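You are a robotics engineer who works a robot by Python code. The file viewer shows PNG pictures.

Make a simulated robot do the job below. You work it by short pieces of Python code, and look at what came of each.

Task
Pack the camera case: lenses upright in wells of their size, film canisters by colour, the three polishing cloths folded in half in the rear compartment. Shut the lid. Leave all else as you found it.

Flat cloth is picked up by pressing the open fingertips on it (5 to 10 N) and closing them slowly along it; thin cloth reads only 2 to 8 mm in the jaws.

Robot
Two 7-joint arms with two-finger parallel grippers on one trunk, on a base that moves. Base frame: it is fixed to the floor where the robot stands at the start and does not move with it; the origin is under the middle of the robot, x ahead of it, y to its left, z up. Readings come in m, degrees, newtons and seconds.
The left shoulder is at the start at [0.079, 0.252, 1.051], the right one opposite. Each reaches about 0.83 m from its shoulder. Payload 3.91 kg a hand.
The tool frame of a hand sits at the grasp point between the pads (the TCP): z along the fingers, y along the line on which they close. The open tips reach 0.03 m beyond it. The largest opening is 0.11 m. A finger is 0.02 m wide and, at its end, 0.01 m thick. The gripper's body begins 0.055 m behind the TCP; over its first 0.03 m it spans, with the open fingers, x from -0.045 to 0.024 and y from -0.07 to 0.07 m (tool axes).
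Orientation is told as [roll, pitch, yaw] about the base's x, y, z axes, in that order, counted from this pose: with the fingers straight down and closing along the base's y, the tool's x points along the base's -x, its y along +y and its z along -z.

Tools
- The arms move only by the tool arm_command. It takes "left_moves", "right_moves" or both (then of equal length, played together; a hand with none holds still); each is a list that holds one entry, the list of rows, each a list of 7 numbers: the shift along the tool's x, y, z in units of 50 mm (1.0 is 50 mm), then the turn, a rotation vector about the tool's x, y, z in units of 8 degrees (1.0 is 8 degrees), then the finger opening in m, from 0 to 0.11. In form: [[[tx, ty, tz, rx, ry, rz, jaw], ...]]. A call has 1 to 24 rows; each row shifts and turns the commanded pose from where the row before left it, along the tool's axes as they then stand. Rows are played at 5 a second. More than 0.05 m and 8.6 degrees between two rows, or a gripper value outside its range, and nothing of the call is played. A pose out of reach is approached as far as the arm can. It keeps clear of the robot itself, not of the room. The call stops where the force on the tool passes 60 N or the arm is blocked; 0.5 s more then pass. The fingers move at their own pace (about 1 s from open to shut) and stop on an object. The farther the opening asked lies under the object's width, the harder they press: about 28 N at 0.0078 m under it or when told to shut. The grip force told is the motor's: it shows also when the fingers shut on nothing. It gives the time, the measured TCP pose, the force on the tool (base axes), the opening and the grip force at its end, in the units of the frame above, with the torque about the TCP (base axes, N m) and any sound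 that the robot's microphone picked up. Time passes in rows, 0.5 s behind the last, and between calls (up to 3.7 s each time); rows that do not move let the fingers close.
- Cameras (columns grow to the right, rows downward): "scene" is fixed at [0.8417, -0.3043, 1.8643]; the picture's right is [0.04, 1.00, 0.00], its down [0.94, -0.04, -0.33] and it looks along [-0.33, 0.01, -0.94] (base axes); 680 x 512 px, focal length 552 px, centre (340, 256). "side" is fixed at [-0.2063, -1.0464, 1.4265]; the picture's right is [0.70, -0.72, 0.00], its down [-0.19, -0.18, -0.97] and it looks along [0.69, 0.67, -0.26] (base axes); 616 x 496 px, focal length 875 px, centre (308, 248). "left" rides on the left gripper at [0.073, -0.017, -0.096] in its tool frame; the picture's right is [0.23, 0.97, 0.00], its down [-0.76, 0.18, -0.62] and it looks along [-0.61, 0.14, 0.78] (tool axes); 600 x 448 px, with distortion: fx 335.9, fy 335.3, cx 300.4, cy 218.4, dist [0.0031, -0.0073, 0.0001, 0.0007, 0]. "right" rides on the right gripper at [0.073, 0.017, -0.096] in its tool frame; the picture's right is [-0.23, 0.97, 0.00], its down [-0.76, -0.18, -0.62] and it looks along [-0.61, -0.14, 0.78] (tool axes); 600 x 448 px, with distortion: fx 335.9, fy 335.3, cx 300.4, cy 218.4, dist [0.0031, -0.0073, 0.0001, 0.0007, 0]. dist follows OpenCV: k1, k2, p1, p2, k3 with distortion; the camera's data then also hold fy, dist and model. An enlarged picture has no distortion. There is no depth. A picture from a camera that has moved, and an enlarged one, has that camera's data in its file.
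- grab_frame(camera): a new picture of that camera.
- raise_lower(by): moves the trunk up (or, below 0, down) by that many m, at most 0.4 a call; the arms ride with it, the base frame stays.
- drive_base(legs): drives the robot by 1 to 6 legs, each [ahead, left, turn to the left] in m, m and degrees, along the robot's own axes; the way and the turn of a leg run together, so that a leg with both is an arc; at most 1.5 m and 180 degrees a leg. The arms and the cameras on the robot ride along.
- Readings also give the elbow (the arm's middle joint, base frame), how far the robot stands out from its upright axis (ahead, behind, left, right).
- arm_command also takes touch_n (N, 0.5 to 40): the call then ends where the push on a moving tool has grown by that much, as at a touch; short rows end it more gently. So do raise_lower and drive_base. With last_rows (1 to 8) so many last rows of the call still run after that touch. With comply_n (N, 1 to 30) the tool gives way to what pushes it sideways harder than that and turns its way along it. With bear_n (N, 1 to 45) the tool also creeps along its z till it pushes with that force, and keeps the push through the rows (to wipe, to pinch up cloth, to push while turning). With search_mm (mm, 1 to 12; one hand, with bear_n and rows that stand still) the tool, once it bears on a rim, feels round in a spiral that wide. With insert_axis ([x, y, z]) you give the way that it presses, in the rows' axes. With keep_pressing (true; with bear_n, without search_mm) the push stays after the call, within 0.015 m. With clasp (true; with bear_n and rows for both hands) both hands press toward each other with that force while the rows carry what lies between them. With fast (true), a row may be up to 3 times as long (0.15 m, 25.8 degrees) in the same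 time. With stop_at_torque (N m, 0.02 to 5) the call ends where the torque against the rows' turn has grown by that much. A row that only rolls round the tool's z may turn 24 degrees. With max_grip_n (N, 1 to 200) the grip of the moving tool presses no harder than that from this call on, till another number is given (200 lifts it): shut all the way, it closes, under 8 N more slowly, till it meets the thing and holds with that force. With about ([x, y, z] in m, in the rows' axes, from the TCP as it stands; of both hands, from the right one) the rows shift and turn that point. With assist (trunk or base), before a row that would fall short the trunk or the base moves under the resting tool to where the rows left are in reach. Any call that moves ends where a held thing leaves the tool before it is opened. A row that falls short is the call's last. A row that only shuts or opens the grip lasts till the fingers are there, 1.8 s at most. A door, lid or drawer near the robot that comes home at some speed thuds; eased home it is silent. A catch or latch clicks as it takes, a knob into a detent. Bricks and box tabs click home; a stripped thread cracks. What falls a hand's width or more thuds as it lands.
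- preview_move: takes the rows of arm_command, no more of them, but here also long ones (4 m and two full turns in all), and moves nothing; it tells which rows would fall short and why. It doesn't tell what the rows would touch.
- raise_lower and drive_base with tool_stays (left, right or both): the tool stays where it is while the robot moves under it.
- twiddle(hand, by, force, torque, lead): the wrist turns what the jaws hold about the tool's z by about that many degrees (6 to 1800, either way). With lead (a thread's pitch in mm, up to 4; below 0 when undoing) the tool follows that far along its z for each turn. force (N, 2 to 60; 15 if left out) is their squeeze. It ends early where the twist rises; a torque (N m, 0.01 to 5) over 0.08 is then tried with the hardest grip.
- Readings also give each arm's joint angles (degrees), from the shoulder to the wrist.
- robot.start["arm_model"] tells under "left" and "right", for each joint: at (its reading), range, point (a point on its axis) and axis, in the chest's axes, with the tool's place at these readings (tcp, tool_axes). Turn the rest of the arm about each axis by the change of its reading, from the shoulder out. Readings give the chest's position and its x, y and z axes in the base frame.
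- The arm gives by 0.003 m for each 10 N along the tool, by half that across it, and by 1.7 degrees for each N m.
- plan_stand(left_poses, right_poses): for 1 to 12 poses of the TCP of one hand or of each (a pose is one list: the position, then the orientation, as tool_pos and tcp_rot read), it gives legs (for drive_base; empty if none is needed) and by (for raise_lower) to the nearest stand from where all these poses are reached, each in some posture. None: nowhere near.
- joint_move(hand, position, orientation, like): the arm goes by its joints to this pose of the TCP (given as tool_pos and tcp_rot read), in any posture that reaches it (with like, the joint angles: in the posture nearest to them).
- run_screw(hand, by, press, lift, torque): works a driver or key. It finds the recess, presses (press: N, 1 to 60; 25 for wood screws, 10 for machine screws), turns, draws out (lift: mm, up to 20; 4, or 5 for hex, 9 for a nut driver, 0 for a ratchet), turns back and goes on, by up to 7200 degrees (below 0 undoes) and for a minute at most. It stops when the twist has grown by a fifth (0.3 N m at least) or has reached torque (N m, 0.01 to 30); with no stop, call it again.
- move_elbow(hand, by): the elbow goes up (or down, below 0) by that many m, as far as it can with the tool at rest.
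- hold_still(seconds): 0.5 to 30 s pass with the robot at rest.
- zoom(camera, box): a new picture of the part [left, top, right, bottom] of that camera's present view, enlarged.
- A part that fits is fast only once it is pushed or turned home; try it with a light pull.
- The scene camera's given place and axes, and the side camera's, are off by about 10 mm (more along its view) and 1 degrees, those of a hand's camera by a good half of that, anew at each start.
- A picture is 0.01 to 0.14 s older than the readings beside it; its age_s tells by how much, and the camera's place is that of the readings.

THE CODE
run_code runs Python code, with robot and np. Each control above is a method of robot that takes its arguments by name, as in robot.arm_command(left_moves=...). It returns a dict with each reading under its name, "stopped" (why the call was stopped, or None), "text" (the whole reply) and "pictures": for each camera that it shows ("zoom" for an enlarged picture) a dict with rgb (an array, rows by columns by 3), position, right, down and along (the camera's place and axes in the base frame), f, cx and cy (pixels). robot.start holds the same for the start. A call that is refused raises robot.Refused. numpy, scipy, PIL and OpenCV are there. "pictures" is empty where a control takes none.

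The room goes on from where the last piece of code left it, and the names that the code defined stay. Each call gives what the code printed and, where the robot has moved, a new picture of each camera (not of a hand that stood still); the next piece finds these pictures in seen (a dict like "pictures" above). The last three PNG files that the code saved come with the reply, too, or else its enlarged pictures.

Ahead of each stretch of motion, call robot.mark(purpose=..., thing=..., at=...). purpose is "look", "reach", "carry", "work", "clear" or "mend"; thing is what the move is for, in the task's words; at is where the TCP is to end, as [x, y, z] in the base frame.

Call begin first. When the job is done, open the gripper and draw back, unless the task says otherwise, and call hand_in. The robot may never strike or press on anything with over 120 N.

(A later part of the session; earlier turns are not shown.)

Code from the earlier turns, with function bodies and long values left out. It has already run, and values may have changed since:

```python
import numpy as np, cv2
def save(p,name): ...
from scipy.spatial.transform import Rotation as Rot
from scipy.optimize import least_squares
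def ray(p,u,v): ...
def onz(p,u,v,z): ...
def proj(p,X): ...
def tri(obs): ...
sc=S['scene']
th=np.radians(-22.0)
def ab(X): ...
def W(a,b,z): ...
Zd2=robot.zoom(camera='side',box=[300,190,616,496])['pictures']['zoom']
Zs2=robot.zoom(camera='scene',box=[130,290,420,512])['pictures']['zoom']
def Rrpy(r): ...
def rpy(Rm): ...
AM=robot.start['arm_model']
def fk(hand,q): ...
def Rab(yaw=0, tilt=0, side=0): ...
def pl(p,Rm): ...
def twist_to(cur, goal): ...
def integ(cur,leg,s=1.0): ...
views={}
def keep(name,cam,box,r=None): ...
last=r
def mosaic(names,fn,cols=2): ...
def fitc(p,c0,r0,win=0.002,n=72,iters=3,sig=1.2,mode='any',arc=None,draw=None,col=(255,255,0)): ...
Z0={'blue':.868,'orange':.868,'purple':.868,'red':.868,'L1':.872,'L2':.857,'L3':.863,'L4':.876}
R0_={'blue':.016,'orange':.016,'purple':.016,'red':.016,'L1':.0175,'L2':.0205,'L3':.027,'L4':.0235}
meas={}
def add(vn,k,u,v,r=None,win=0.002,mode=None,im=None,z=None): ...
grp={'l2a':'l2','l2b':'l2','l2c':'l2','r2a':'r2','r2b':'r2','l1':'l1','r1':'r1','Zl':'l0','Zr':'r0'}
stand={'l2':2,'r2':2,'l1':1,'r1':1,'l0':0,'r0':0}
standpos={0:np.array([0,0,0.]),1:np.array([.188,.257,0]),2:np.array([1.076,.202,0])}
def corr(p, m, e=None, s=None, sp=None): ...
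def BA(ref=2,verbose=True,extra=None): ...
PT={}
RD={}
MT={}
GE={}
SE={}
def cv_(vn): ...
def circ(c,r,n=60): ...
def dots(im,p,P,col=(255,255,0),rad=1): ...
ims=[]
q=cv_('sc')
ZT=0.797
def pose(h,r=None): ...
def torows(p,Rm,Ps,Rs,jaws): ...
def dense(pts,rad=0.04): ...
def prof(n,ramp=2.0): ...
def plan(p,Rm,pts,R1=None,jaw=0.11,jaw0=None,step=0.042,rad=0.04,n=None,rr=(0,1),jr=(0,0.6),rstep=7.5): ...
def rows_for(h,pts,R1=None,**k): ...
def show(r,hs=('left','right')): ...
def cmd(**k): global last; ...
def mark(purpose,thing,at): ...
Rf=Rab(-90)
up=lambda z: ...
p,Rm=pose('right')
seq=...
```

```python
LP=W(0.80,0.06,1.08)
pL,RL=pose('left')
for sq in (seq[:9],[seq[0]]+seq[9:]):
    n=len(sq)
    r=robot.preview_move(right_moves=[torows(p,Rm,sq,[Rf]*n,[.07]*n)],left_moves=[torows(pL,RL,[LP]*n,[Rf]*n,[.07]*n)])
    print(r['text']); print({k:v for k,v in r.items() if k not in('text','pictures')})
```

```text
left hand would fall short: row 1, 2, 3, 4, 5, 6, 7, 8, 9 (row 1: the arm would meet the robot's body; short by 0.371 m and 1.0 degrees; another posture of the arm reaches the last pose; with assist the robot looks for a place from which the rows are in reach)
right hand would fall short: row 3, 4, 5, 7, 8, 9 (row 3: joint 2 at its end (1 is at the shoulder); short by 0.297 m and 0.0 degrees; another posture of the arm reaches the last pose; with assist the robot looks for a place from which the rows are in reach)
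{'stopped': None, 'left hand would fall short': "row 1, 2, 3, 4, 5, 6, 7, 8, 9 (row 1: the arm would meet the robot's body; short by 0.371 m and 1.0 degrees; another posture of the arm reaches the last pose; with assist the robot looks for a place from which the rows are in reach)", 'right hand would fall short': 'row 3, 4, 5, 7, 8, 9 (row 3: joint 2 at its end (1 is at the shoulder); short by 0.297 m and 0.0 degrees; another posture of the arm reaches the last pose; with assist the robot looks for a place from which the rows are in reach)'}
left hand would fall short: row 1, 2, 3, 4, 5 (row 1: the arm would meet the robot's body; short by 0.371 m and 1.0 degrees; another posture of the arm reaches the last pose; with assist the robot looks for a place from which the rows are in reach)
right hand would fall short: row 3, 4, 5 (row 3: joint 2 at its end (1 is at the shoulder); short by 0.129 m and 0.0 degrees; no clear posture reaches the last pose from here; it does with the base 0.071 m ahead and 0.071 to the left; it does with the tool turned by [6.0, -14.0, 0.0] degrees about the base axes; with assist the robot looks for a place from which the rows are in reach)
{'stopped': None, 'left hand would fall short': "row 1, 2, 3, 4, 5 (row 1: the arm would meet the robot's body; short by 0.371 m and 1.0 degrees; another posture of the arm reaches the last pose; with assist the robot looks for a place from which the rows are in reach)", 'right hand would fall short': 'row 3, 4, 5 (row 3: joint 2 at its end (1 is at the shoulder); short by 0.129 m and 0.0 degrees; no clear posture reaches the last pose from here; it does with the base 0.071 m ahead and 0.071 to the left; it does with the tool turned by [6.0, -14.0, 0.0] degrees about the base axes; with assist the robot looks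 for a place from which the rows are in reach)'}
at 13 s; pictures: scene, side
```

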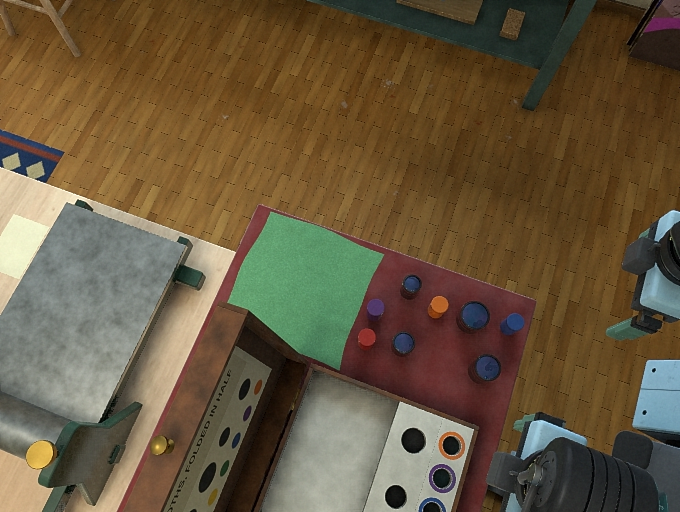

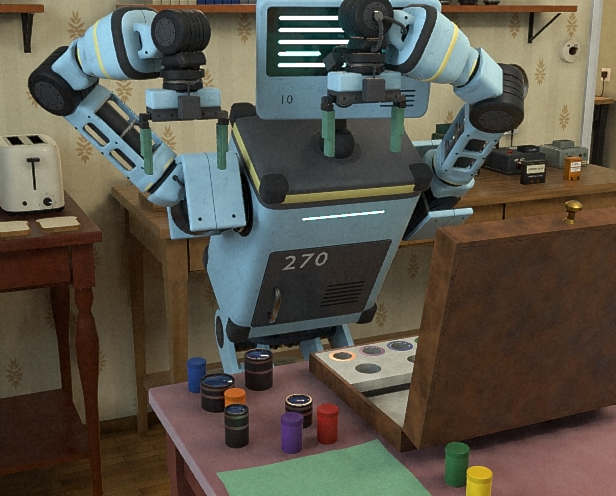

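```python
def chest(r=None):
    r=r or last; return np.array(r['chest position']),np.array(r['chest axes']).T
def chest_at(a,b,yaw,dz=0):
    Rz=Rot.from_euler('z',np.degrees(th)+yaw,degrees=True).as_matrix()
    return W(a,b,0)+Rz@np.array([0.0595,0.002,1.062+dz]),Rz@np.array(robot.start['chest axes']).T
def ik(h,P,Q,q0,ch=None,wc=0.02):
    Cp,Cr=ch or chest(); lim=np.array(AM[h]['range']); Pc=Cr.T@(P-Cp); Qc=Cr.T@Q
    mid=lim.mean(1); half=(lim[:,1]-lim[:,0])/2
    def f(q):
        p,Rm,_=fk(h,q)
        return np.r_[(p-Pc)*100,Rot.from_matrix(Qc.T@Rm).as_rotvec()*30,wc*(((q-mid)/half)**4)*3,(q-q0)*0.0003]
    so=least_squares(f,np.clip(q0,lim[:,0]+.1,lim[:,1]-.1),bounds=(lim[:,0],lim[:,1]),max_nfev=60)
    q=so.x; p,Rm,pts=fk(h,q)
    return q,np.linalg.norm(p-Pc)+0.1*np.linalg.norm(Rot.from_matrix(Qc.T@Rm).as_rotvec()),np.minimum(q-lim[:,0],lim[:,1]-q).min(),pts@Cr.T+Cp
def families(h,P,Q,ch=None,N=25):
    lim=np.array(AM[h]['range']); rng=np.random.default_rng(0); out=[]
    for i in range(N):
        q,e,m,pts=ik(h,P,Q,rng.uniform(lim[:,0],lim[:,1]),ch)
        if e<0.002:
            q,e,m,pts=ik(h,P,Q,q,ch)
            if all(np.abs(q-o[0]).max()>25 for o in out): out.append((q,m,pts))
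    return out
np.set_printoptions(precision=3,suppress=True,linewidth=160)
for q,m,pts in families('right',seq[0],Rf):
    print('start',q.round(),round(m),ab(pts[3]))
    for P in (PT['w4']+up(.05),PT['blue']+up(.01),PT['purple']+up(.01),PT['Wr']+up(.05)):
        qq=q
        for s in (.25,.5,.75,1): qq,e,m,pts=ik('right',seq[0]*(1-s)+P*s,Rf,qq)
        print('    ',qq.round(),round(e,3),round(m),ab(pts[3]))
for q,m,pts in families('left',LP,Rf): print('left',q.round(),round(m),ab(pts[3]))
```

```text
start [ -15.  123.   57.  138.  -72.   77. -108.] 6 [-0.104 -0.062  1.177]
     [-56. 147.  90. 123. -92.  66. -90.] 0.256 0 [0.001 0.073 1.056]
     [  11.  108.   14.  142.  -86.   71. -124.] 0.0 2 [-0.152 -0.157  1.144]
     [ -42.  139.   66.   87.  -78.   77. -138.] 0.0 8 [-0.039  0.041  1.111]
     [-56. 147.  90. 130. -92.  66. -84.] 0.262 0 [0.001 0.073 1.057]
start [ 135.   61.  -89.  138.  -78.   93. -104.] 6 [-0.118 -0.043  1.09 ]
     [130. -19. -94.  68. -82.  87. -94.] 0.0 4 [0.294 0.087 1.086]
     [ 115.   84.  -83.  142.  -91.   90. -124.] 0.0 2 [-0.166 -0.163  1.047]
     [ 127.   43.  -97.   87.  -87.   86. -137.] 0.0 29 [-0.048  0.04   1.067]
     [131. -20. -93.  79. -82.  86. -83.] 0.0 3 [0.299 0.084 1.091]
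start [134.  61. -88. 138. 102. -94.  76.] 6 [-0.118 -0.042  1.088]
     [129. -19. -93.  68.  97. -88.  86.] 0.0 4 [0.293 0.087 1.082]
     [115.  84. -83. 142.  89. -90.  56.] 0.0 2 [-0.166 -0.163  1.047]
     [126.  43. -96.  87.  93. -87.  43.] 0.0 28 [-0.048  0.04   1.065]
     [130. -20. -92.  79.  98. -87.  98.] 0.0 3 [0.299 0.084 1.088]
start [ -9. 126.  50. 138. 109. -72.  70.] 6 [-0.097 -0.067  1.197]
     [-56. 147.  90. 123.  88. -66.  90.] 0.256 0 [0.001 0.073 1.056]
     [ 11. 108.  14. 142.  94. -72.  56.] 0.0 2 [-0.152 -0.157  1.143]
     [-42. 139.  66.  87. 103. -77.  42.] 0.0 8 [-0.039  0.041  1.111]
     [-56. 147.  90. 130.  88. -66.  96.] 0.262 0 [0.001 0.073 1.057]
left [  43.  119.   15.  120.  -52.   95. -145.] 20 [ 0.954 -0.204  1.223]
left [ 44. 122.  12. 120. 129. -93.  33.] 22 [ 0.945 -0.21   1.237]
at 13 s; pictures: none, as the robot has not moved
```

```python
chF=chest_at(0.53,-0.29,-90); chS=chest_at(-0.21,0.45,0)
def trk(h,q,poses,ch):
    for nm,P,Q in poses:
        qq,e,m,pts=ik(h,P,Q,np.array(q,float),ch); qq,e,m,pts=ik(h,P,Q,qq,ch)
        print('  ',nm,qq.round(),round(e,3),round(m),'elb',ab(pts[3]),'wr',ab(pts[5]))
for q in ([130,40,-90,100,-85,88,-110],[130,40,-90,100,95,-88,70]):
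    print('right F',q); trk('right',q,[(k,PT[k]+up(.02),Rf) for k in('L4','L1','blue','purple')]+[(k,PT[k]+up(.06),Rf) for k in('w4','Wr')]+[('lay out',W(.365,.25,.85),Rab(0)),('lay in',W(.365,.25,.85),Rab(180))],chF)
    print('right S'); trk('right',q,[('cloth out',W(.13,.54,.83),Rab(90)),('cloth in',W(.13,.54,.83),Rab(-90))],chS)
for q in ([130,40,-90,100,95,-88,110],[130,40,-90,100,-85,88,-70]):
    print('left F',q); trk('left',q,[('park',W(.89,.12,.96),Rf),('lay out',W(.565,.25,.85),Rab(180)),('lay in',W(.565,.25,.85),Rab(0))],chF)
    print('left S'); trk('left',q,[('green',W(.30,.465,.86),Rab(35,35)),('yellow',W(.29,.525,.86),Rab(15,35)),('Wy',W(.54,.074,.9),Rab(-20,35)),('cloth out',W(.13,.33,.83),Rab(-90)),('cloth in',W(.13,.33,.83),Rab(90))],chS)
```

```text
right F [130, 40, -90, 100, -85, 88, -110]
   L4 [ 116.   85.  -80.  137.  -88.   93. -128.] 0.0 7 elb [-0.049 -0.156  1.049] wr [0.172 0.059 1.064]
   L1 [ 126.   68.  -92.   90.  -89.   91. -158.] 0.0 14 elb [-0.017 -0.06   1.058] wr [0.071 0.236 1.062]
   blue [  85.  104.  -56.  131.  -86.   82. -151.] 0.0 13 elb [-0.049 -0.248  1.1  ] wr [0.072 0.033 1.058]
   purple [ 127.   56.  -95.   83.  -87.   89. -152.] 0.0 20 elb [ 0.023 -0.001  1.064] wr [0.139 0.285 1.058]
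   w4 [133.   3. -95.  95. -80.  84. -89.] 0.0 26 elb [0.291 0.115 1.109] wr [0.598 0.139 1.083]
   Wr [134.   1. -94. 105. -80.  83. -77.] 0.0 24 elb [0.303 0.114 1.113] wr [0.607 0.073 1.083]
   lay out [ 161.   17. -147.  118.  -92.   37. -172.] 0.091 0 elb [0.2   0.056 1.231] wr [0.383 0.149 1.   ]
   lay in [127.  35. -98.  96. -87.  84. -29.] 0.0 31 elb [0.113 0.075 1.069] wr [0.365 0.25  1.04 ]
right S
   cloth out [ 128.   30. -102.  133.  -93.   80. -167.] 0.0 5 elb [0.168 0.842 1.074] wr [0.13 0.54 1.02]
   cloth in [ 126.   30. -100.  133.  -93.   82.   13.] 0.0 11 elb [0.168 0.843 1.065] wr [0.13 0.54 1.02]
right F [130, 40, -90, 100, 95, -88, 70]
   L4 [116.  85. -80. 137.  92. -93.  52.] 0.0 7 elb [-0.049 -0.156  1.049] wr [0.172 0.059 1.064]
   L1 [126.  68. -92.  90.  91. -91.  22.] 0.0 24 elb [-0.017 -0.06   1.057] wr [0.071 0.236 1.062]
   blue [ 82. 105. -54. 131.  95. -81.  29.] 0.0 13 elb [-0.048 -0.248  1.104] wr [0.072 0.033 1.058]
   purple [127.  56. -94.  83.  92. -89.  28.] 0.0 26 elb [ 0.022 -0.001  1.063] wr [0.139 0.285 1.058]
   w4 [132.   3. -95.  95.  99. -85.  91.] 0.0 26 elb [0.29  0.116 1.104] wr [0.598 0.139 1.083]
   Wr [133.   1. -93. 105.  99. -84. 103.] 0.0 24 elb [0.303 0.115 1.109] wr [0.607 0.073 1.083]
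   lay out [126.  35. -97.  96.  92. -85. -29.] 0.0 30 elb [0.112 0.075 1.065] wr [0.365 0.25  1.04 ]
   lay in [127.  35. -98.  96.  93. -84. 151.] 0.0 21 elb [0.112 0.075 1.068] wr [0.365 0.25  1.04 ]
right S
   cloth out [ 126.   30. -100.  133.   87.  -82.   13.] 0.0 11 elb [0.168 0.843 1.063] wr [0.13 0.54 1.02]
   cloth in [ 170.    3. -143.  130.  121.  -30.  172.] 0.013 0 elb [0.111 0.702 1.279] wr [0.146 0.54  1.018]
left F [130, 40, -90, 100, 95, -88, 110]
   park [ 137.   74.  -87.  122.  102. -102.   49.] 0.0 13 elb [ 1.096 -0.099  1.081] wr [0.89 0.12 1.15]
   lay out [127.  15. -97.  85.  94. -84. -20.] 0.0 31 elb [0.841 0.115 1.069] wr [0.565 0.25  1.04 ]
   lay in [ 129.   15. -100.   85.   96.  -82.  159.] 0.0 13 elb [0.84  0.115 1.079] wr [0.565 0.25  1.04 ]
left S
   green [ 134.   -2. -108.   94.   73.  -94.  131.] 0.0 21 elb [0.193 0.234 1.108] wr [0.211 0.528 1.016]
   yellow [ 130.   -5. -103.   94.   64.  -91.  116.] 0.0 18 elb [0.194 0.253 1.086] wr [0.185 0.553 1.016]
   Wy [114.  41. -70.  56.  81. -63.  -8.] 0.0 52 elb [ 0.133 -0.003  1.021] wr [0.438 0.037 1.056]
   cloth out [126.  36. -99. 136.  86. -83.  10.] 0.0 8 elb [0.153 0.025 1.06 ] wr [0.13 0.33 1.02]
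   cloth in [ 170.    8. -145.  133.  117.  -31.  172.] 0.013 0 elb [0.11  0.164 1.277] wr [0.147 0.33  1.019]
left F [130, 40, -90, 100, -85, 88, -70]
   park [ 136.   74.  -87.  122.  -78.  102. -131.] 0.0 13 elb [ 1.096 -0.099  1.081] wr [0.89 0.12 1.15]
   lay out [ 138.   15. -112.  104.  -90.   69. -172.] 0.078 0 elb [0.841 0.107 1.127] wr [0.555 0.165 1.025]
   lay in [128.  15. -99.  85. -85.  83. -21.] 0.0 32 elb [0.84  0.115 1.074] wr [0.565 0.25  1.04 ]
left S
   green [ 136.   -2. -110.   94. -105.   92.  -48.] 0.0 21 elb [0.191 0.237 1.117] wr [0.211 0.527 1.016]
   yellow [ 133.   -5. -105.   94. -113.   88.  -63.] 0.0 18 elb [0.192 0.256 1.099] wr [0.185 0.553 1.016]
   Wy [ 129.   46. -101.   68.  -90.   49. -172.] 0.029 0 elb [ 0.118 -0.022  1.073] wr [0.414 0.062 1.051]
   cloth out [ 128.   35. -102.  136.  -93.   80. -170.] 0.0 2 elb [0.154 0.027 1.072] wr [0.13 0.33 1.02]
   cloth in [ 126.   36. -100.  136.  -94.   83.   10.] 0.0 8 elb [0.153 0.025 1.062] wr [0.13 0.33 1.02]
at 13 s; pictures: none, as the robot has not moved
```

```python
Pg=PT['L4']+up(.105)
qg,e,m,pts=ik('right',Pg,Rf,np.array([116,85,-80,137,92,-93,52.]),chF); print(qg,e,m)
q0=np.array(last['right_joint angles'])
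for s in np.linspace(0,1,11):
    p_,R_,pts=fk('right',q0+(qg-q0)*s); Cp,Cr=chF
    print(round(s,1),ab(Cr@p_+Cp),(Cr@R_)[:,2],'elb',ab(Cr@pts[3]+Cp),'wr',ab(Cr@pts[5]+Cp))
```

```text
[ 129.651   82.595  -76.217  133.533  105.03  -104.06    52.895] 1.8066116999762546e-06 10.467456268093827
0.0 [ 0.204 -0.014  1.188] [ 0.007  0.008 -1.   ] elb [ 0.052 -0.266  1.29 ] wr [ 0.204 -0.012  1.378]
0.1 [0.246 0.009 1.195] [ 0.383 -0.331 -0.862] elb [ 0.027 -0.285  1.258] wr [ 0.155 -0.022  1.359]
0.2 [0.266 0.036 1.238] [ 0.61  -0.614 -0.501] elb [ 0.006 -0.296  1.224] wr [ 0.115 -0.029  1.333]
0.3 [0.248 0.069 1.29 ] [ 0.6   -0.797 -0.067] elb [-0.013 -0.298  1.189] wr [ 0.086 -0.029  1.303]
0.4 [0.198 0.108 1.318] [ 0.374 -0.892  0.253] elb [-0.028 -0.292  1.154] wr [ 0.068 -0.023  1.27 ]
0.5 [0.14  0.151 1.302] [ 0.055 -0.942  0.33 ] elb [-0.04  -0.279  1.124] wr [ 0.063 -0.011  1.239]
0.6 [0.103 0.189 1.239] [-0.199 -0.969  0.148] elb [-0.048 -0.258  1.098] wr [0.069 0.004 1.211]
0.7 [0.102 0.206 1.149] [-0.283 -0.937 -0.207] elb [-0.053 -0.233  1.078] wr [0.085 0.021 1.188]
0.8 [0.129 0.188 1.057] [-0.201 -0.777 -0.597] elb [-0.054 -0.204  1.066] wr [0.109 0.037 1.171]
0.9 [0.161 0.133 0.989] [-0.06  -0.45  -0.891] elb [-0.052 -0.173  1.062] wr [0.139 0.05  1.158]
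1.0 [0.172 0.059 0.959] [-0. -0. -1.] elb [-0.046 -0.143  1.067] wr [0.172 0.059 1.149]
at 13 s; pictures: none, as the robot has not moved
```

```python
mark('reach','lens (47 mm)',Pg)
F=W(0.53,-0.29,0); leg=twist_to(last['robot x, y, heading'],[F[0],F[1],-112.0]); print(leg)
last=robot.drive_base(legs=[leg]); show(last); q=last['robot x, y, heading']; print(q,ab([q[0],q[1],0]))
grp['l3a']='l3';grp['l3b']='l3'; stand['l3']=3; standpos[3]=np.array([q[0],q[1],0])
keep('l3a','left',[130,0,400,200]); keep('l3b','left',[330,0,600,330])
last=robot.joint_move(hand='right',position=[float(x) for x in Pg],orientation=[float(x) for x in rpy(Rf)],like=[float(x) for x in qg]); show(last)
```

```text
[-0.0018377457370390606, 0.11284078822589916, 1.3000000000000114]
t 14.7 stopped None chest z 1.0624
left [0.479 0.068 1.214] [0.2, -0.2, -112.0] F [-0.1, -0.2, -0.2] gap 0.11 grip 0.1 q [160.0, -0.3, -69.8, 75.4, 124.4, -114.7, 90.1] elb [0.751 0.043 1.261]
right [ 0.201 -0.014  1.189] [0.2, 0.4, -111.6] F [0.0, 0.3, -0.2] gap 0.11 grip 0.1 q [51.8, 134.8, 21.9, 115.8, -30.4, 102.2, -146.3] elb [ 0.048 -0.266  1.29 ]
[1.1836, 0.1628, -111.9] [ 0.532 -0.294  0.   ]
t 21.6 stopped None chest z 1.0626
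left [0.479 0.068 1.214] [0.2, -0.2, -112.0] F [0.0, -0.1, -0.3] gap 0.11 grip 0.0 q [160.2, -0.2, -70.1, 75.5, 124.6, -114.5, 90.0] elb [0.752 0.043 1.262]
right [0.173 0.059 0.959] [0.2, 0.0, -111.8] F [-0.3, -0.1, -0.2] gap 0.11 grip 0.0 q [123.7, 82.2, -70.0, 133.8, 104.9, -104.6, 53.6] elb [-0.048 -0.139  1.063]
at 22 s; pictures: scene, right, left, side, 046_zoom.png, 047_zoom.png
```

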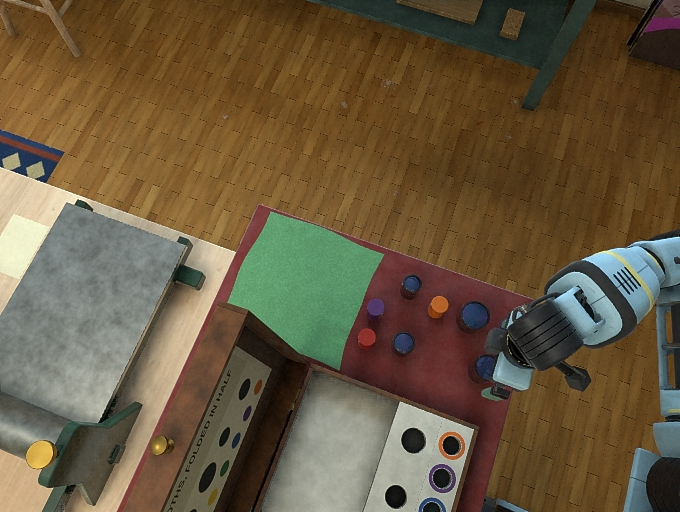

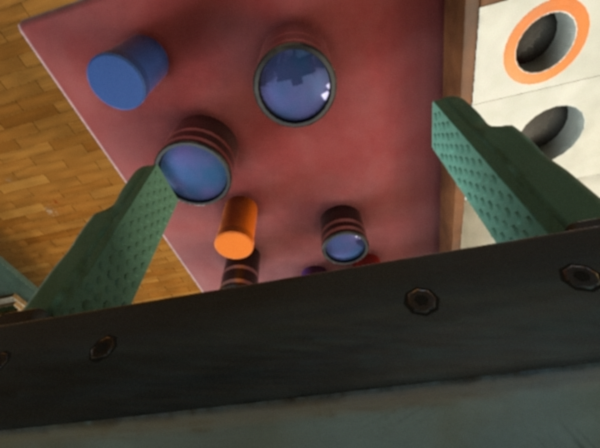

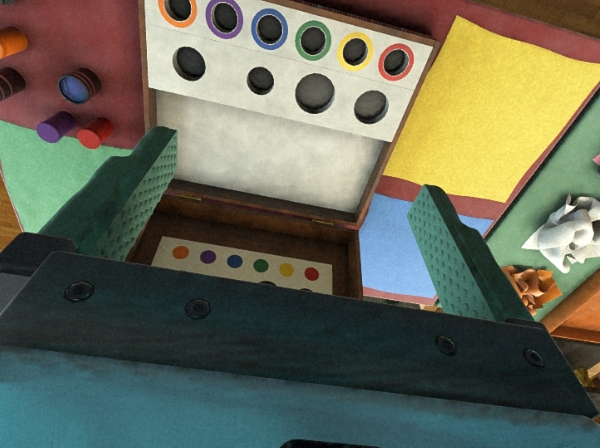

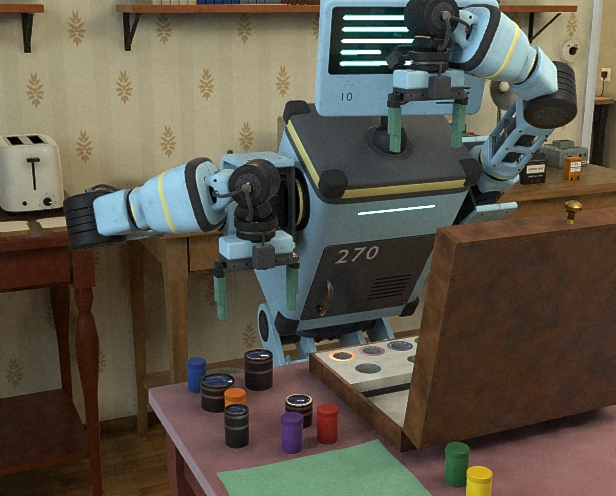

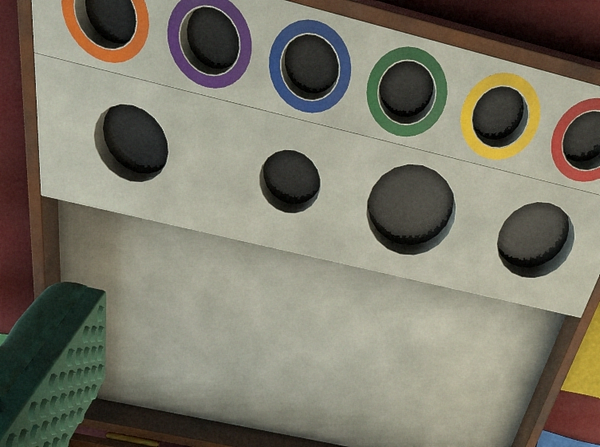

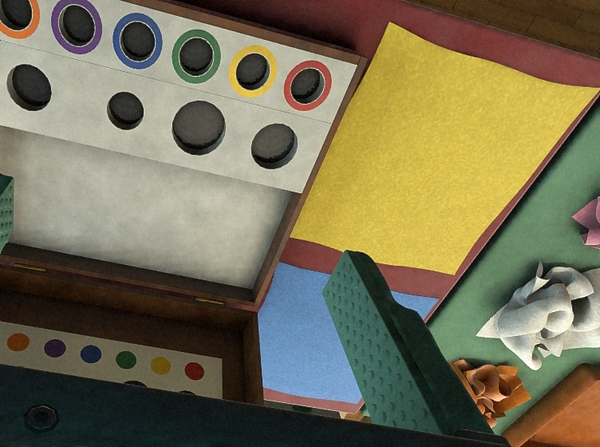

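```python
tp,tR=pose('right')
ims=[]
for nm,box in (('fa',[60,150,230,277]),('fb',[400,80,570,207])):
    p=keep('r3'+nm,'right',box); q=corr(p,MT['right']); im=p['rgb'].copy()
    for sy in(-1,1):
        for x in(-.01,.01):
            dots(im,q,[tp+tR@np.array([x,sy*.055,z]) for z in np.linspace(-0.03,0.03,25)],(255,0,0))
            dots(im,p,[tp+tR@np.array([x,sy*.055,z]) for z in np.linspace(-0.03,0.03,25)],(0,0,255))
    ims.append(im)
mosaic(ims,'z1.png')
for nm,box in (('r3a',[70,20,370,280]),('r3b',[440,0,600,170])):
    keep(nm,'right',box); grp[nm]='r3'
stand['r3']=3
ims=[]
for nm in('r3a','r3b'):
    q=corr(views[nm],MT['right']); im=q['rgb'].copy()
    for k in PT: dots(im,q,circ(PT[k],RD[k]))
    ims.append(im)
mosaic(ims,'z2.png')
```

```text
at 22 s; pictures: z1.png, z2.png
```

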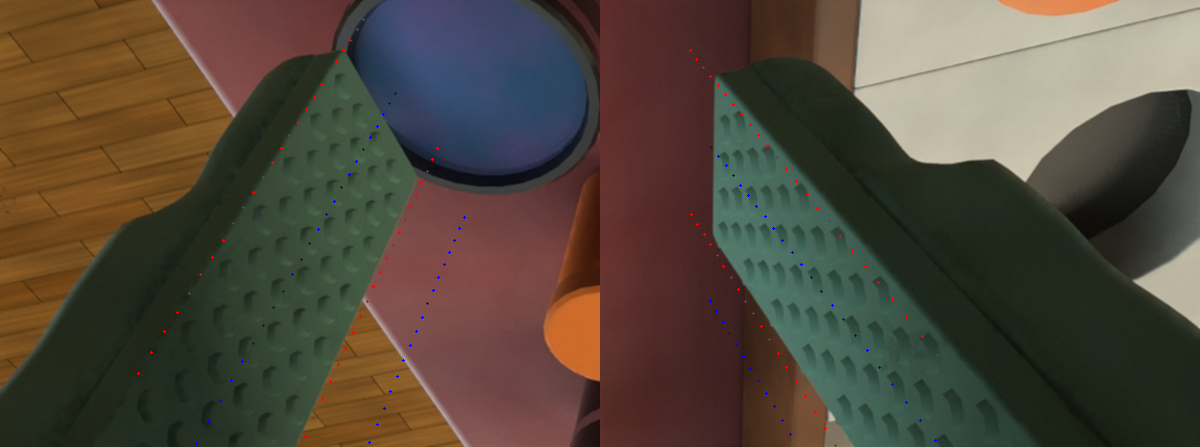

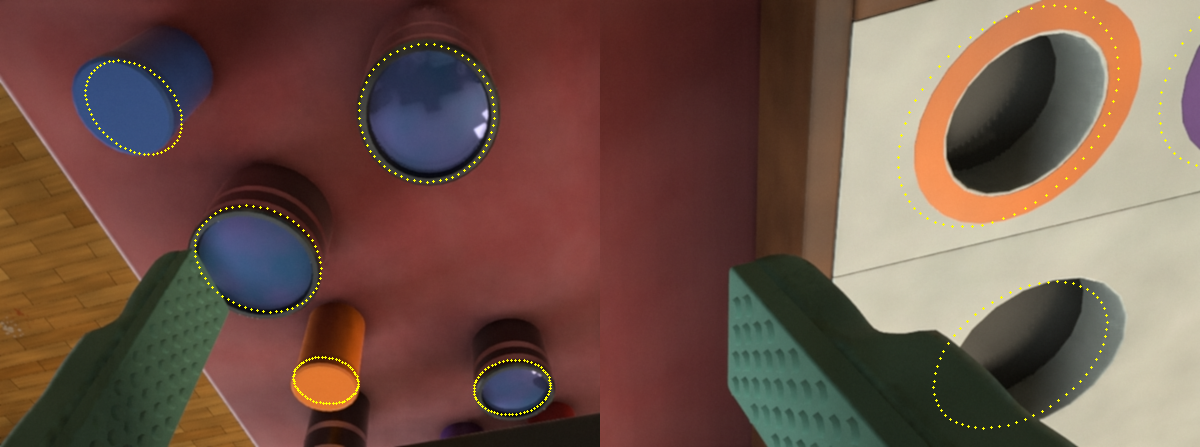

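```python
ims=[views['r3a']['rgb'].copy(),views['r3b']['rgb'].copy(),views['l3a']['rgb'].copy()]
for k in Z0:
    if k in PT: Z0[k]=PT[k][2]; R0_[k]=RD[k]
Z0['green']=Z0['yellow']=Z0['red']
add('r3a','blue',123,107,r=.0168,win=.0015,im=ims[0]); add('r3a','orange',324,386,r=.0165,win=.0015,im=ims[0])
add('r3a','L4',429,114,r=.0243,win=.0009,im=ims[0]); add('r3a','L2',513,390,r=.021,win=.001,im=ims[0])
add('r3b','Wo',428,109,r=.0243,win=.002,im=ims[1])
q=corr(views['l3a'],MT['left'])
for k in ('Wb','Wg','Wy','Wp','w1','w2','w3','w4'):
    u,v=proj(q,PT[k]); add('l3a',k,u,v,r=RD[k]*0.95,win=0.003,im=ims[2])
mosaic(ims,'z1.png')
def fing(x,idx):
    out=[]
    for nm,sy,cs in (('r3fa',-1,[(345,50),(418,178)]),('r3fb',1,[(116,75),(114,235)])):
        p=views[nm]; q=corr(p,x[idx['right']])
        for xx,uv in zip((.0095,-.0095),cs):
            X=p['tp']+p['tR']@np.array([xx,sy*.055,ZTIP]); out.append((proj(q,X)-uv)/q['f']*np.linalg.norm(X-q['position'])/0.0006)
    return np.concatenate(out)
for ZTIP in (0.03,0.027):
    BA(ref=3,extra=fing); print('fing',fing(np.array(MT['right']),{'right':slice(0,6)})*0.6)
```

```text
r3a blue [0.069 0.022] d=0.0333 rms 0.00015 inl 0.97
r3a orange [0.092 0.163] d=0.0327 rms 0.00019 inl 0.92
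r3a L4 [0.173 0.047] d=0.0487 rms 0.00012 inl 0.81
r3a L2 [0.182 0.197] d=0.0414 rms 0.00018 inl 0.61
r3b Wo [0.323 0.061] d=0.0472 rms 0.00014 inl 0.88
l3a Wb [0.443 0.081] d=0.0463 rms 0.00013 inl 1.00
l3a Wg [0.5   0.081] d=0.0464 rms 0.00011 inl 1.00
l3a Wy [0.556 0.081] d=0.0465 rms 0.00014 inl 0.97
l3a Wp [0.387 0.081] d=0.0463 rms 0.00012 inl 0.75
l3a w1 [0.346 0.145] d=0.0431 rms 0.00014 inl 0.90
l3a w2 [0.442 0.145] d=0.0373 rms 0.00014 inl 0.93
l3a w3 [0.519 0.145] d=0.0561 rms 0.00016 inl 0.97
l3a w4 [0.602 0.145] d=0.0494 rms 0.00017 inl 0.96
   r2a purple [0.136 0.055] -0.33
   r2a red [ 0.022 -0.078] -0.59
   r2b w1 [0.094 0.099] -0.36
   dA L2 [-0.079  2.27 ] 0
   Zl orange [ 0.143 -0.844] 0
   Zl blue [-0.041  0.763] 0
   Zr purple [ 0.01  -0.805] 0
   Zr red [0.187 0.652] 0
   r1 purple [-0.692  0.215] 0
   r2a L4 [-0.248  1.555] 0
   r2a L3 [-0.211  1.371] 0
   r2a L1 [-0.656  1.159] 0
   r2a L2 [-0.759 -0.452] 0
   l2c L1 [ 1.288 -0.104] 0
   l2c L2 [0.846 0.271] 0
   Zd2 Wo [ 0.739 -0.206] 0
   r3b Wo [ 0.015 -0.059] -0.36
cost 56.26951785911209
scene [ 6.865  6.709 11.754] [-0.444 -0.293 -1.062]
side [-2.471 11.323 12.315] [-0.409 -0.037 -0.267]
left [-0.953 -3.76  -5.413] [ 0.08  -0.187 -0.589]
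right [2.432 1.94  8.244] [-1.298  0.074  0.86 ]
l0 [ 0.141 -0.032  1.426] [-0.026 -0.191 -0.07 ]
l1 [ 0.262  0.122 -1.114] [-0.033  0.13  -0.009]
l2 [-0.303  1.1   -0.443] [-0.056  0.006  0.079]
l3 [0.14  0.187 0.087] [ 0.12  -0.042  0.045]
r0 [-0.091  0.082  1.907] [-0.047 -0.251  0.031]
r1 [-0.179 -0.185  0.649] [ 0.009 -0.038  0.014]
r2 [ 0.367 -1.076  0.218] [ 0.188  0.082 -0.129]
r3 [-0.553 -0.688 -1.85 ] [-0.177 -0.275 -0.06 ]
stand 0 [1.252 1.239] -0.2620506769619255
stand 1 [ 2.094 -1.593] 0.03871639401162492
stand 2 [1.54  0.399] -0.033935317025477155
L1 [0.075 0.234 0.85 ] d=0.0350
L2 [0.182 0.212 0.833] d=0.0410
L3 [0.088 0.104 0.84 ] d=0.0540
L4 [0.175 0.058 0.852] d=0.0470
Wb [0.437 0.074 0.832] d=0.0467
Wg [0.494 0.074 0.832] d=0.0467
Wo [0.323 0.075 0.832] d=0.0467
Wp [0.38  0.075 0.832] d=0.0467
Wr [0.607 0.073 0.832] d=0.0468
Wy [0.55  0.074 0.832] d=0.0468
blue [0.075 0.032 0.847] d=0.0320
green [0.308 0.456 0.846] d=0.0320
orange [0.094 0.173 0.847] d=0.0320
purple [0.141 0.282 0.846] d=0.0320
red [0.2   0.279 0.846] d=0.0319
w1 [0.339 0.14  0.832] d=0.0435
w2 [0.436 0.139 0.832] d=0.0376
w3 [0.513 0.139 0.832] d=0.0566
w4 [0.597 0.138 0.832] d=0.0498
yellow [0.298 0.521 0.846] d=0.0320
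fing [-0.091  0.195  0.188 -0.077 -0.086 -0.139 -0.003 -0.062]
   r2a purple [0.139 0.054] -0.33
   r2a red [ 0.025 -0.079] -0.59
   r2b w1 [0.097 0.1  ] -0.35
   dA L2 [-0.078  2.264] 0
   Zl orange [ 0.142 -0.828] 0
   Zl blue [-0.04   0.761] 0
   Zr purple [ 0.003 -0.799] 0
   Zr red [0.191 0.66 ] 0
   r1 purple [-0.687  0.206] 0
   r2a L4 [-0.25  1.55] 0
   r2a L3 [-0.213  1.365] 0
   r2a L1 [-0.657  1.149] 0
   r2a L2 [-0.756 -0.454] 0
   l2c L1 [ 1.298 -0.11 ] 0
   l2c L2 [0.848 0.264] 0
   Zd2 Wo [ 0.742 -0.198] 0
   r3b Wo [ 0.015 -0.059] -0.36
cost 55.74342295635195
scene [7.054 6.028 9.411] [-0.436 -0.295 -1.071]
side [-2.393  8.722 12.372] [-0.4   -0.043 -0.27 ]
left [-1.062 -2.305 -7.63 ] [ 0.067 -0.185 -0.594]
right [2.434 3.805 5.937] [-1.294  0.073  0.854]
l0 [ 0.153 -0.027  1.443] [-0.024 -0.195 -0.07 ]
l1 [ 0.298  0.104 -1.055] [-0.031  0.134 -0.009]
l2 [-0.305  1.08  -0.374] [-0.057  0.007  0.079]
l3 [0.115 0.156 0.145] [ 0.115 -0.04   0.046]
r0 [-0.091  0.084  1.849] [-0.045 -0.244  0.031]
r1 [-0.201 -0.166  0.571] [ 0.011 -0.029  0.016]
r2 [ 0.37  -1.061  0.088] [ 0.192  0.08  -0.127]
r3 [-0.553 -0.67  -1.899] [-0.178 -0.279 -0.058]
stand 0 [1.57  1.434] -0.2636084089992962
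stand 1 [ 2.447 -1.557] 0.04088920374867747
stand 2 [1.566 0.315] -0.03311494599641828
L1 [0.075 0.234 0.853] d=0.0350
L2 [0.182 0.212 0.836] d=0.0410
L3 [0.088 0.104 0.843] d=0.0540
L4 [0.175 0.058 0.855] d=0.0470
Wb [0.437 0.074 0.835] d=0.0467
Wg [0.493 0.074 0.835] d=0.0467
Wo [0.323 0.075 0.835] d=0.0466
Wp [0.38  0.075 0.835] d=0.0467
Wr [0.607 0.073 0.835] d=0.0467
Wy [0.55  0.074 0.835] d=0.0467
blue [0.075 0.032 0.85 ] d=0.0320
green [0.308 0.456 0.849] d=0.0320
orange [0.094 0.173 0.85 ] d=0.0320
purple [0.142 0.282 0.849] d=0.0319
red [0.2   0.278 0.849] d=0.0319
w1 [0.339 0.14  0.835] d=0.0435
w2 [0.436 0.139 0.835] d=0.0376
w3 [0.513 0.139 0.835] d=0.0566
w4 [0.597 0.138 0.835] d=0.0498
yellow [0.298 0.521 0.849] d=0.0320
fing [-0.108  0.2    0.172 -0.067 -0.07  -0.13   0.012 -0.047]
at 22 s; pictures: z1.png
```

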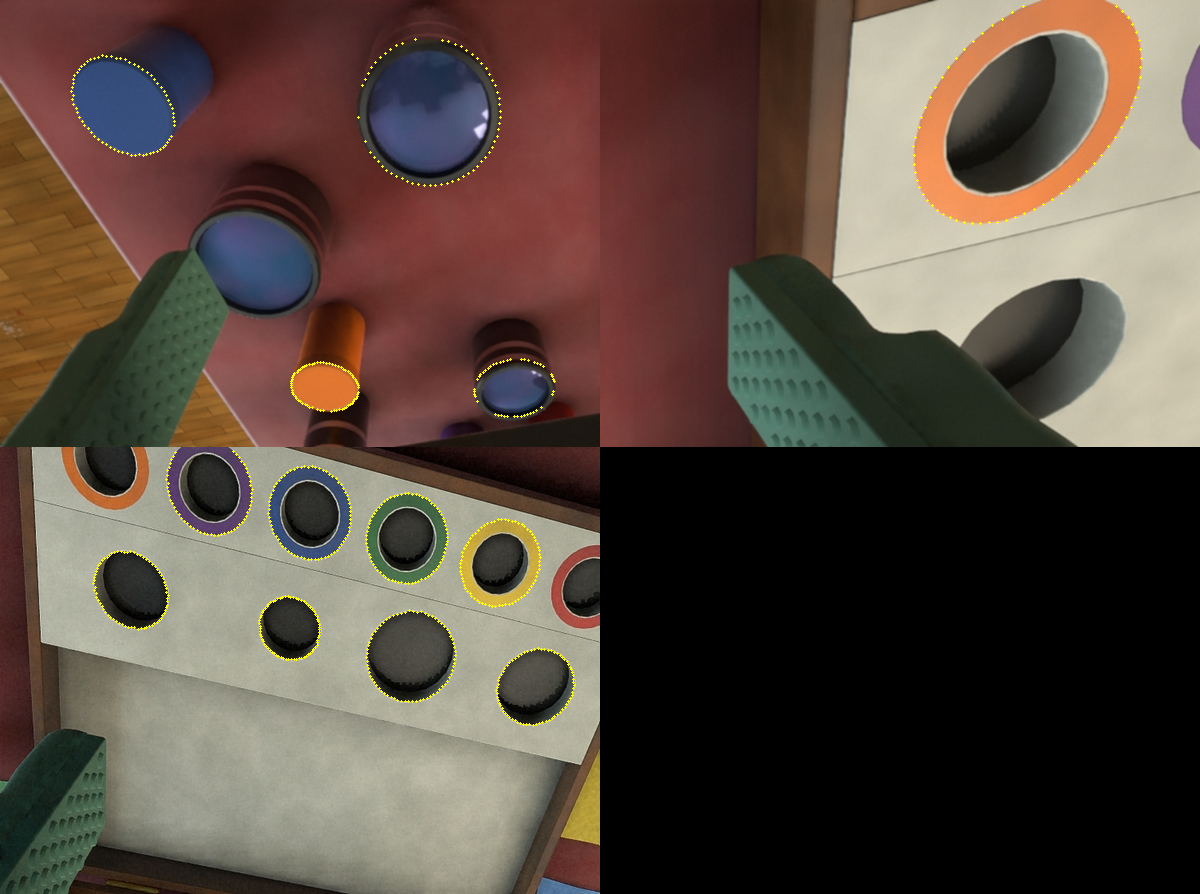

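```python
ZTIP=0.027
def told(X,vn):
    g=grp[vn]; p=corr(views[vn],MT[views[vn]['cam']]); e=GE[g]
    return p['position']+Rot.from_rotvec(e[3:]).as_matrix().T@(X-p['position']-e[:3])
G=told(PT['L4'],'r3a')+up(ZTIP-0.020); print(ab(G))
LP=W(0.88,0.12,0.96)
rl=rows_for('left',[W(0.62,0.11,1.0),LP],Rf,jaw=0.11,rad=0.12)
n=len(rl); rr_=rows_for('right',[G],Rf,jaw=0.072,n=n)
print(n,robot.preview_move(left_moves=[rl],right_moves=[rr_])['text'])
```

```text
[0.174 0.057 0.864]
14 every row is in reach
at 22 s; pictures: scene, side
```

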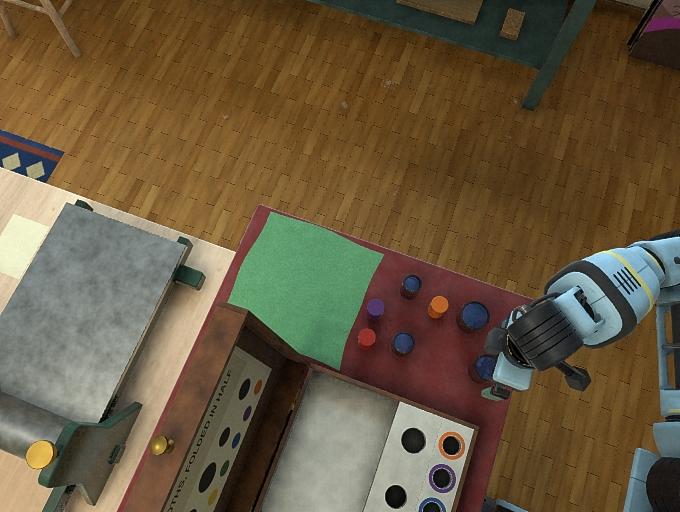

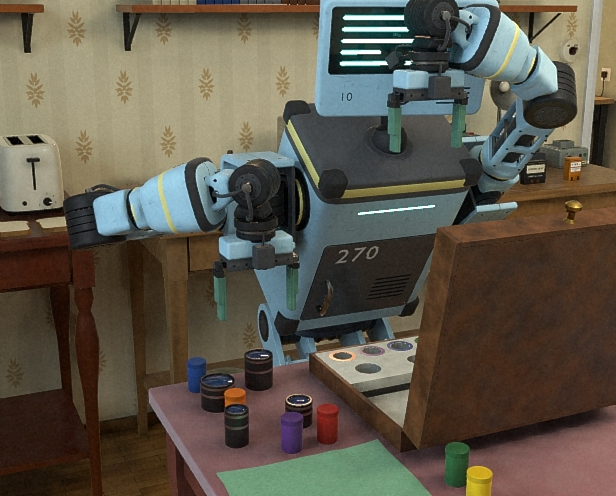

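```python
mark('reach','lens (47 mm)',G)
cmd(left_moves=rl,right_moves=rr_)
p=keep('g1','right',[160,10,440,220]); save(p,'z1.png')
```

```text
t 25.0 stopped None chest z 1.0618
left [0.88 0.12 0.96] [0.0, -0.1, -112.1] F [0.0, -0.3, -0.1] gap 0.11 grip 0.0 q [132.9, 73.1, -82.6, 122.2, 101.6, -102.7, 50.3] elb [ 1.091 -0.093  1.076]
right [0.173 0.058 0.864] [-0.1, -0.1, -112.4] F [-0.3, 0.5, 0.0] gap 0.072 grip 0.0 q [111.8, 84.9, -77.7, 137.4, 90.1, -91.6, 53.0] elb [-0.052 -0.153  1.046]
  >> left joints allow a turn about the tool's z of: [220.0, -120.0]
  >> right joints allow a turn about the tool's z of: [120.0, -220.0]
at 25 s; pictures: scene, right, left, side, z1.png
```

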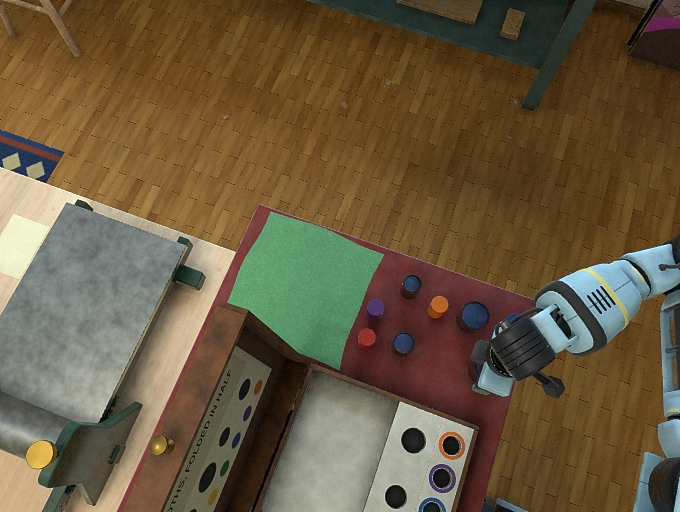

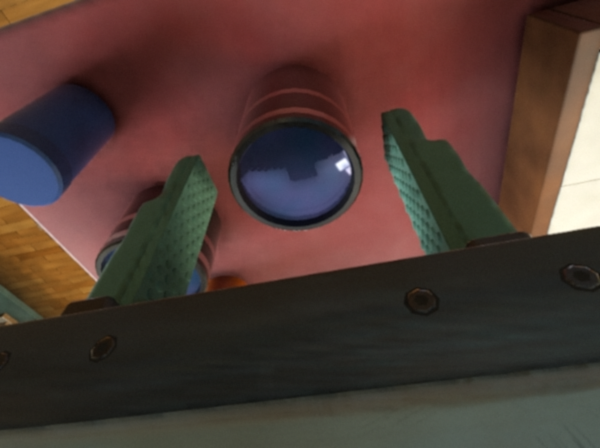

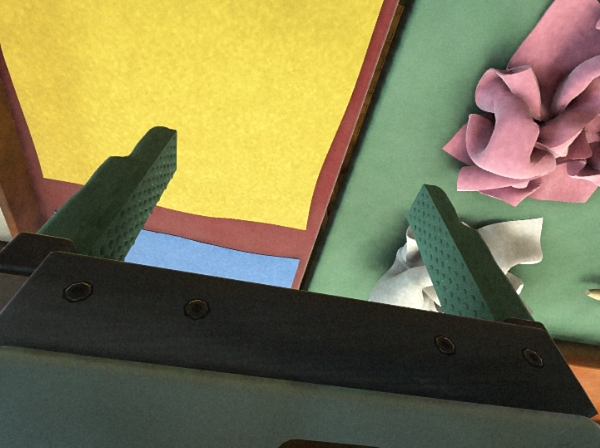

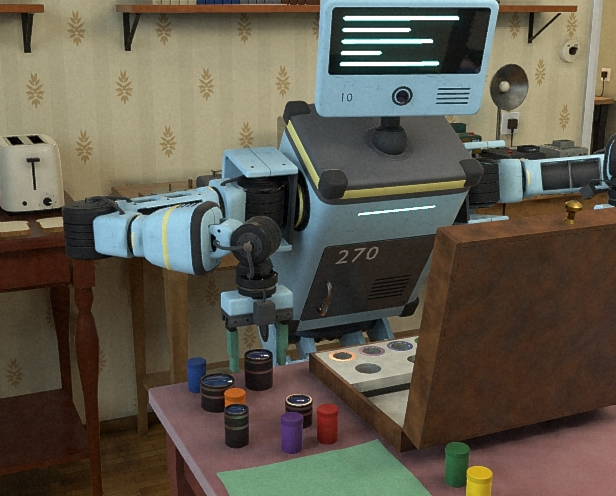

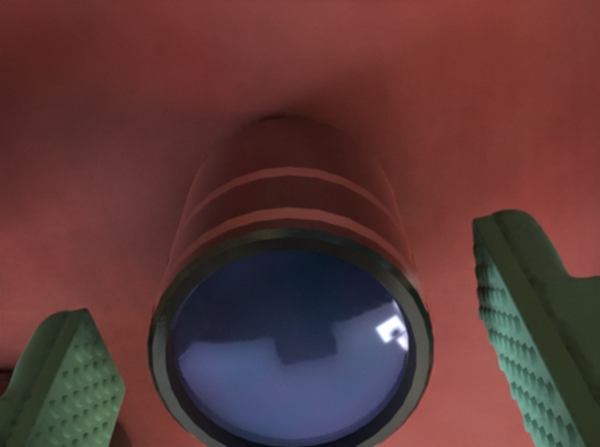

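```python
def grip(h,n=15):
    return cmd(**{h+'_moves':[[0,0,0,0,0,0,0.0]]},max_grip_n=n)
mark('reach','lens (47 mm)',G); grip('right')
keep('g2','right',[190,40,410,250])
zg=pose('right')[0][2]
assert 0.04<last['right_finger_gap']<0.05
H=PT['w4'].copy(); H[2]=zg+0.036+0.014
mark('carry','lens (47 mm) to its well',H)
p0=pose('right')[0]
cmd(right_moves=rows_for('right',[p0+up(0.085),H+up(0.03),H],Rf,jaw=0.0,rad=[0.035,0.03]))
p=keep('h1','right',[190,40,410,250]); mosaic(['g2','h1'],'z1.png')
```

```text
t 26.5 stopped None chest z 1.0618
right [0.173 0.058 0.864] [-0.1, -0.1, -112.4] F [-0.6, 0.1, 0.0] gap 0.0475 grip 13.1 q [111.8, 84.9, -77.7, 137.4, 90.1, -91.5, 52.9] elb [-0.052 -0.154  1.046]
  >> left_mean force: [0.07, -0.22, -0.01]
  >> right_mean force: [-0.06, 0.15, -0.05]
  >> right joints allow a turn about the tool's z of: [120.0, -220.0]
t 30.1 stopped None chest z 1.063
right [0.598 0.137 0.913] [0.1, 0.3, -111.9] F [0.1, 0.2, -2.2] gap 0.0475 grip 13.5 q [125.4, 2.7, -84.0, 94.4, 93.3, -95.8, 92.1] elb [0.292 0.12  1.07 ]
  >> right joints allow a turn about the tool's z of: [80.0, -260.0]
at 30 s; pictures: scene, right, side, z1.png
```

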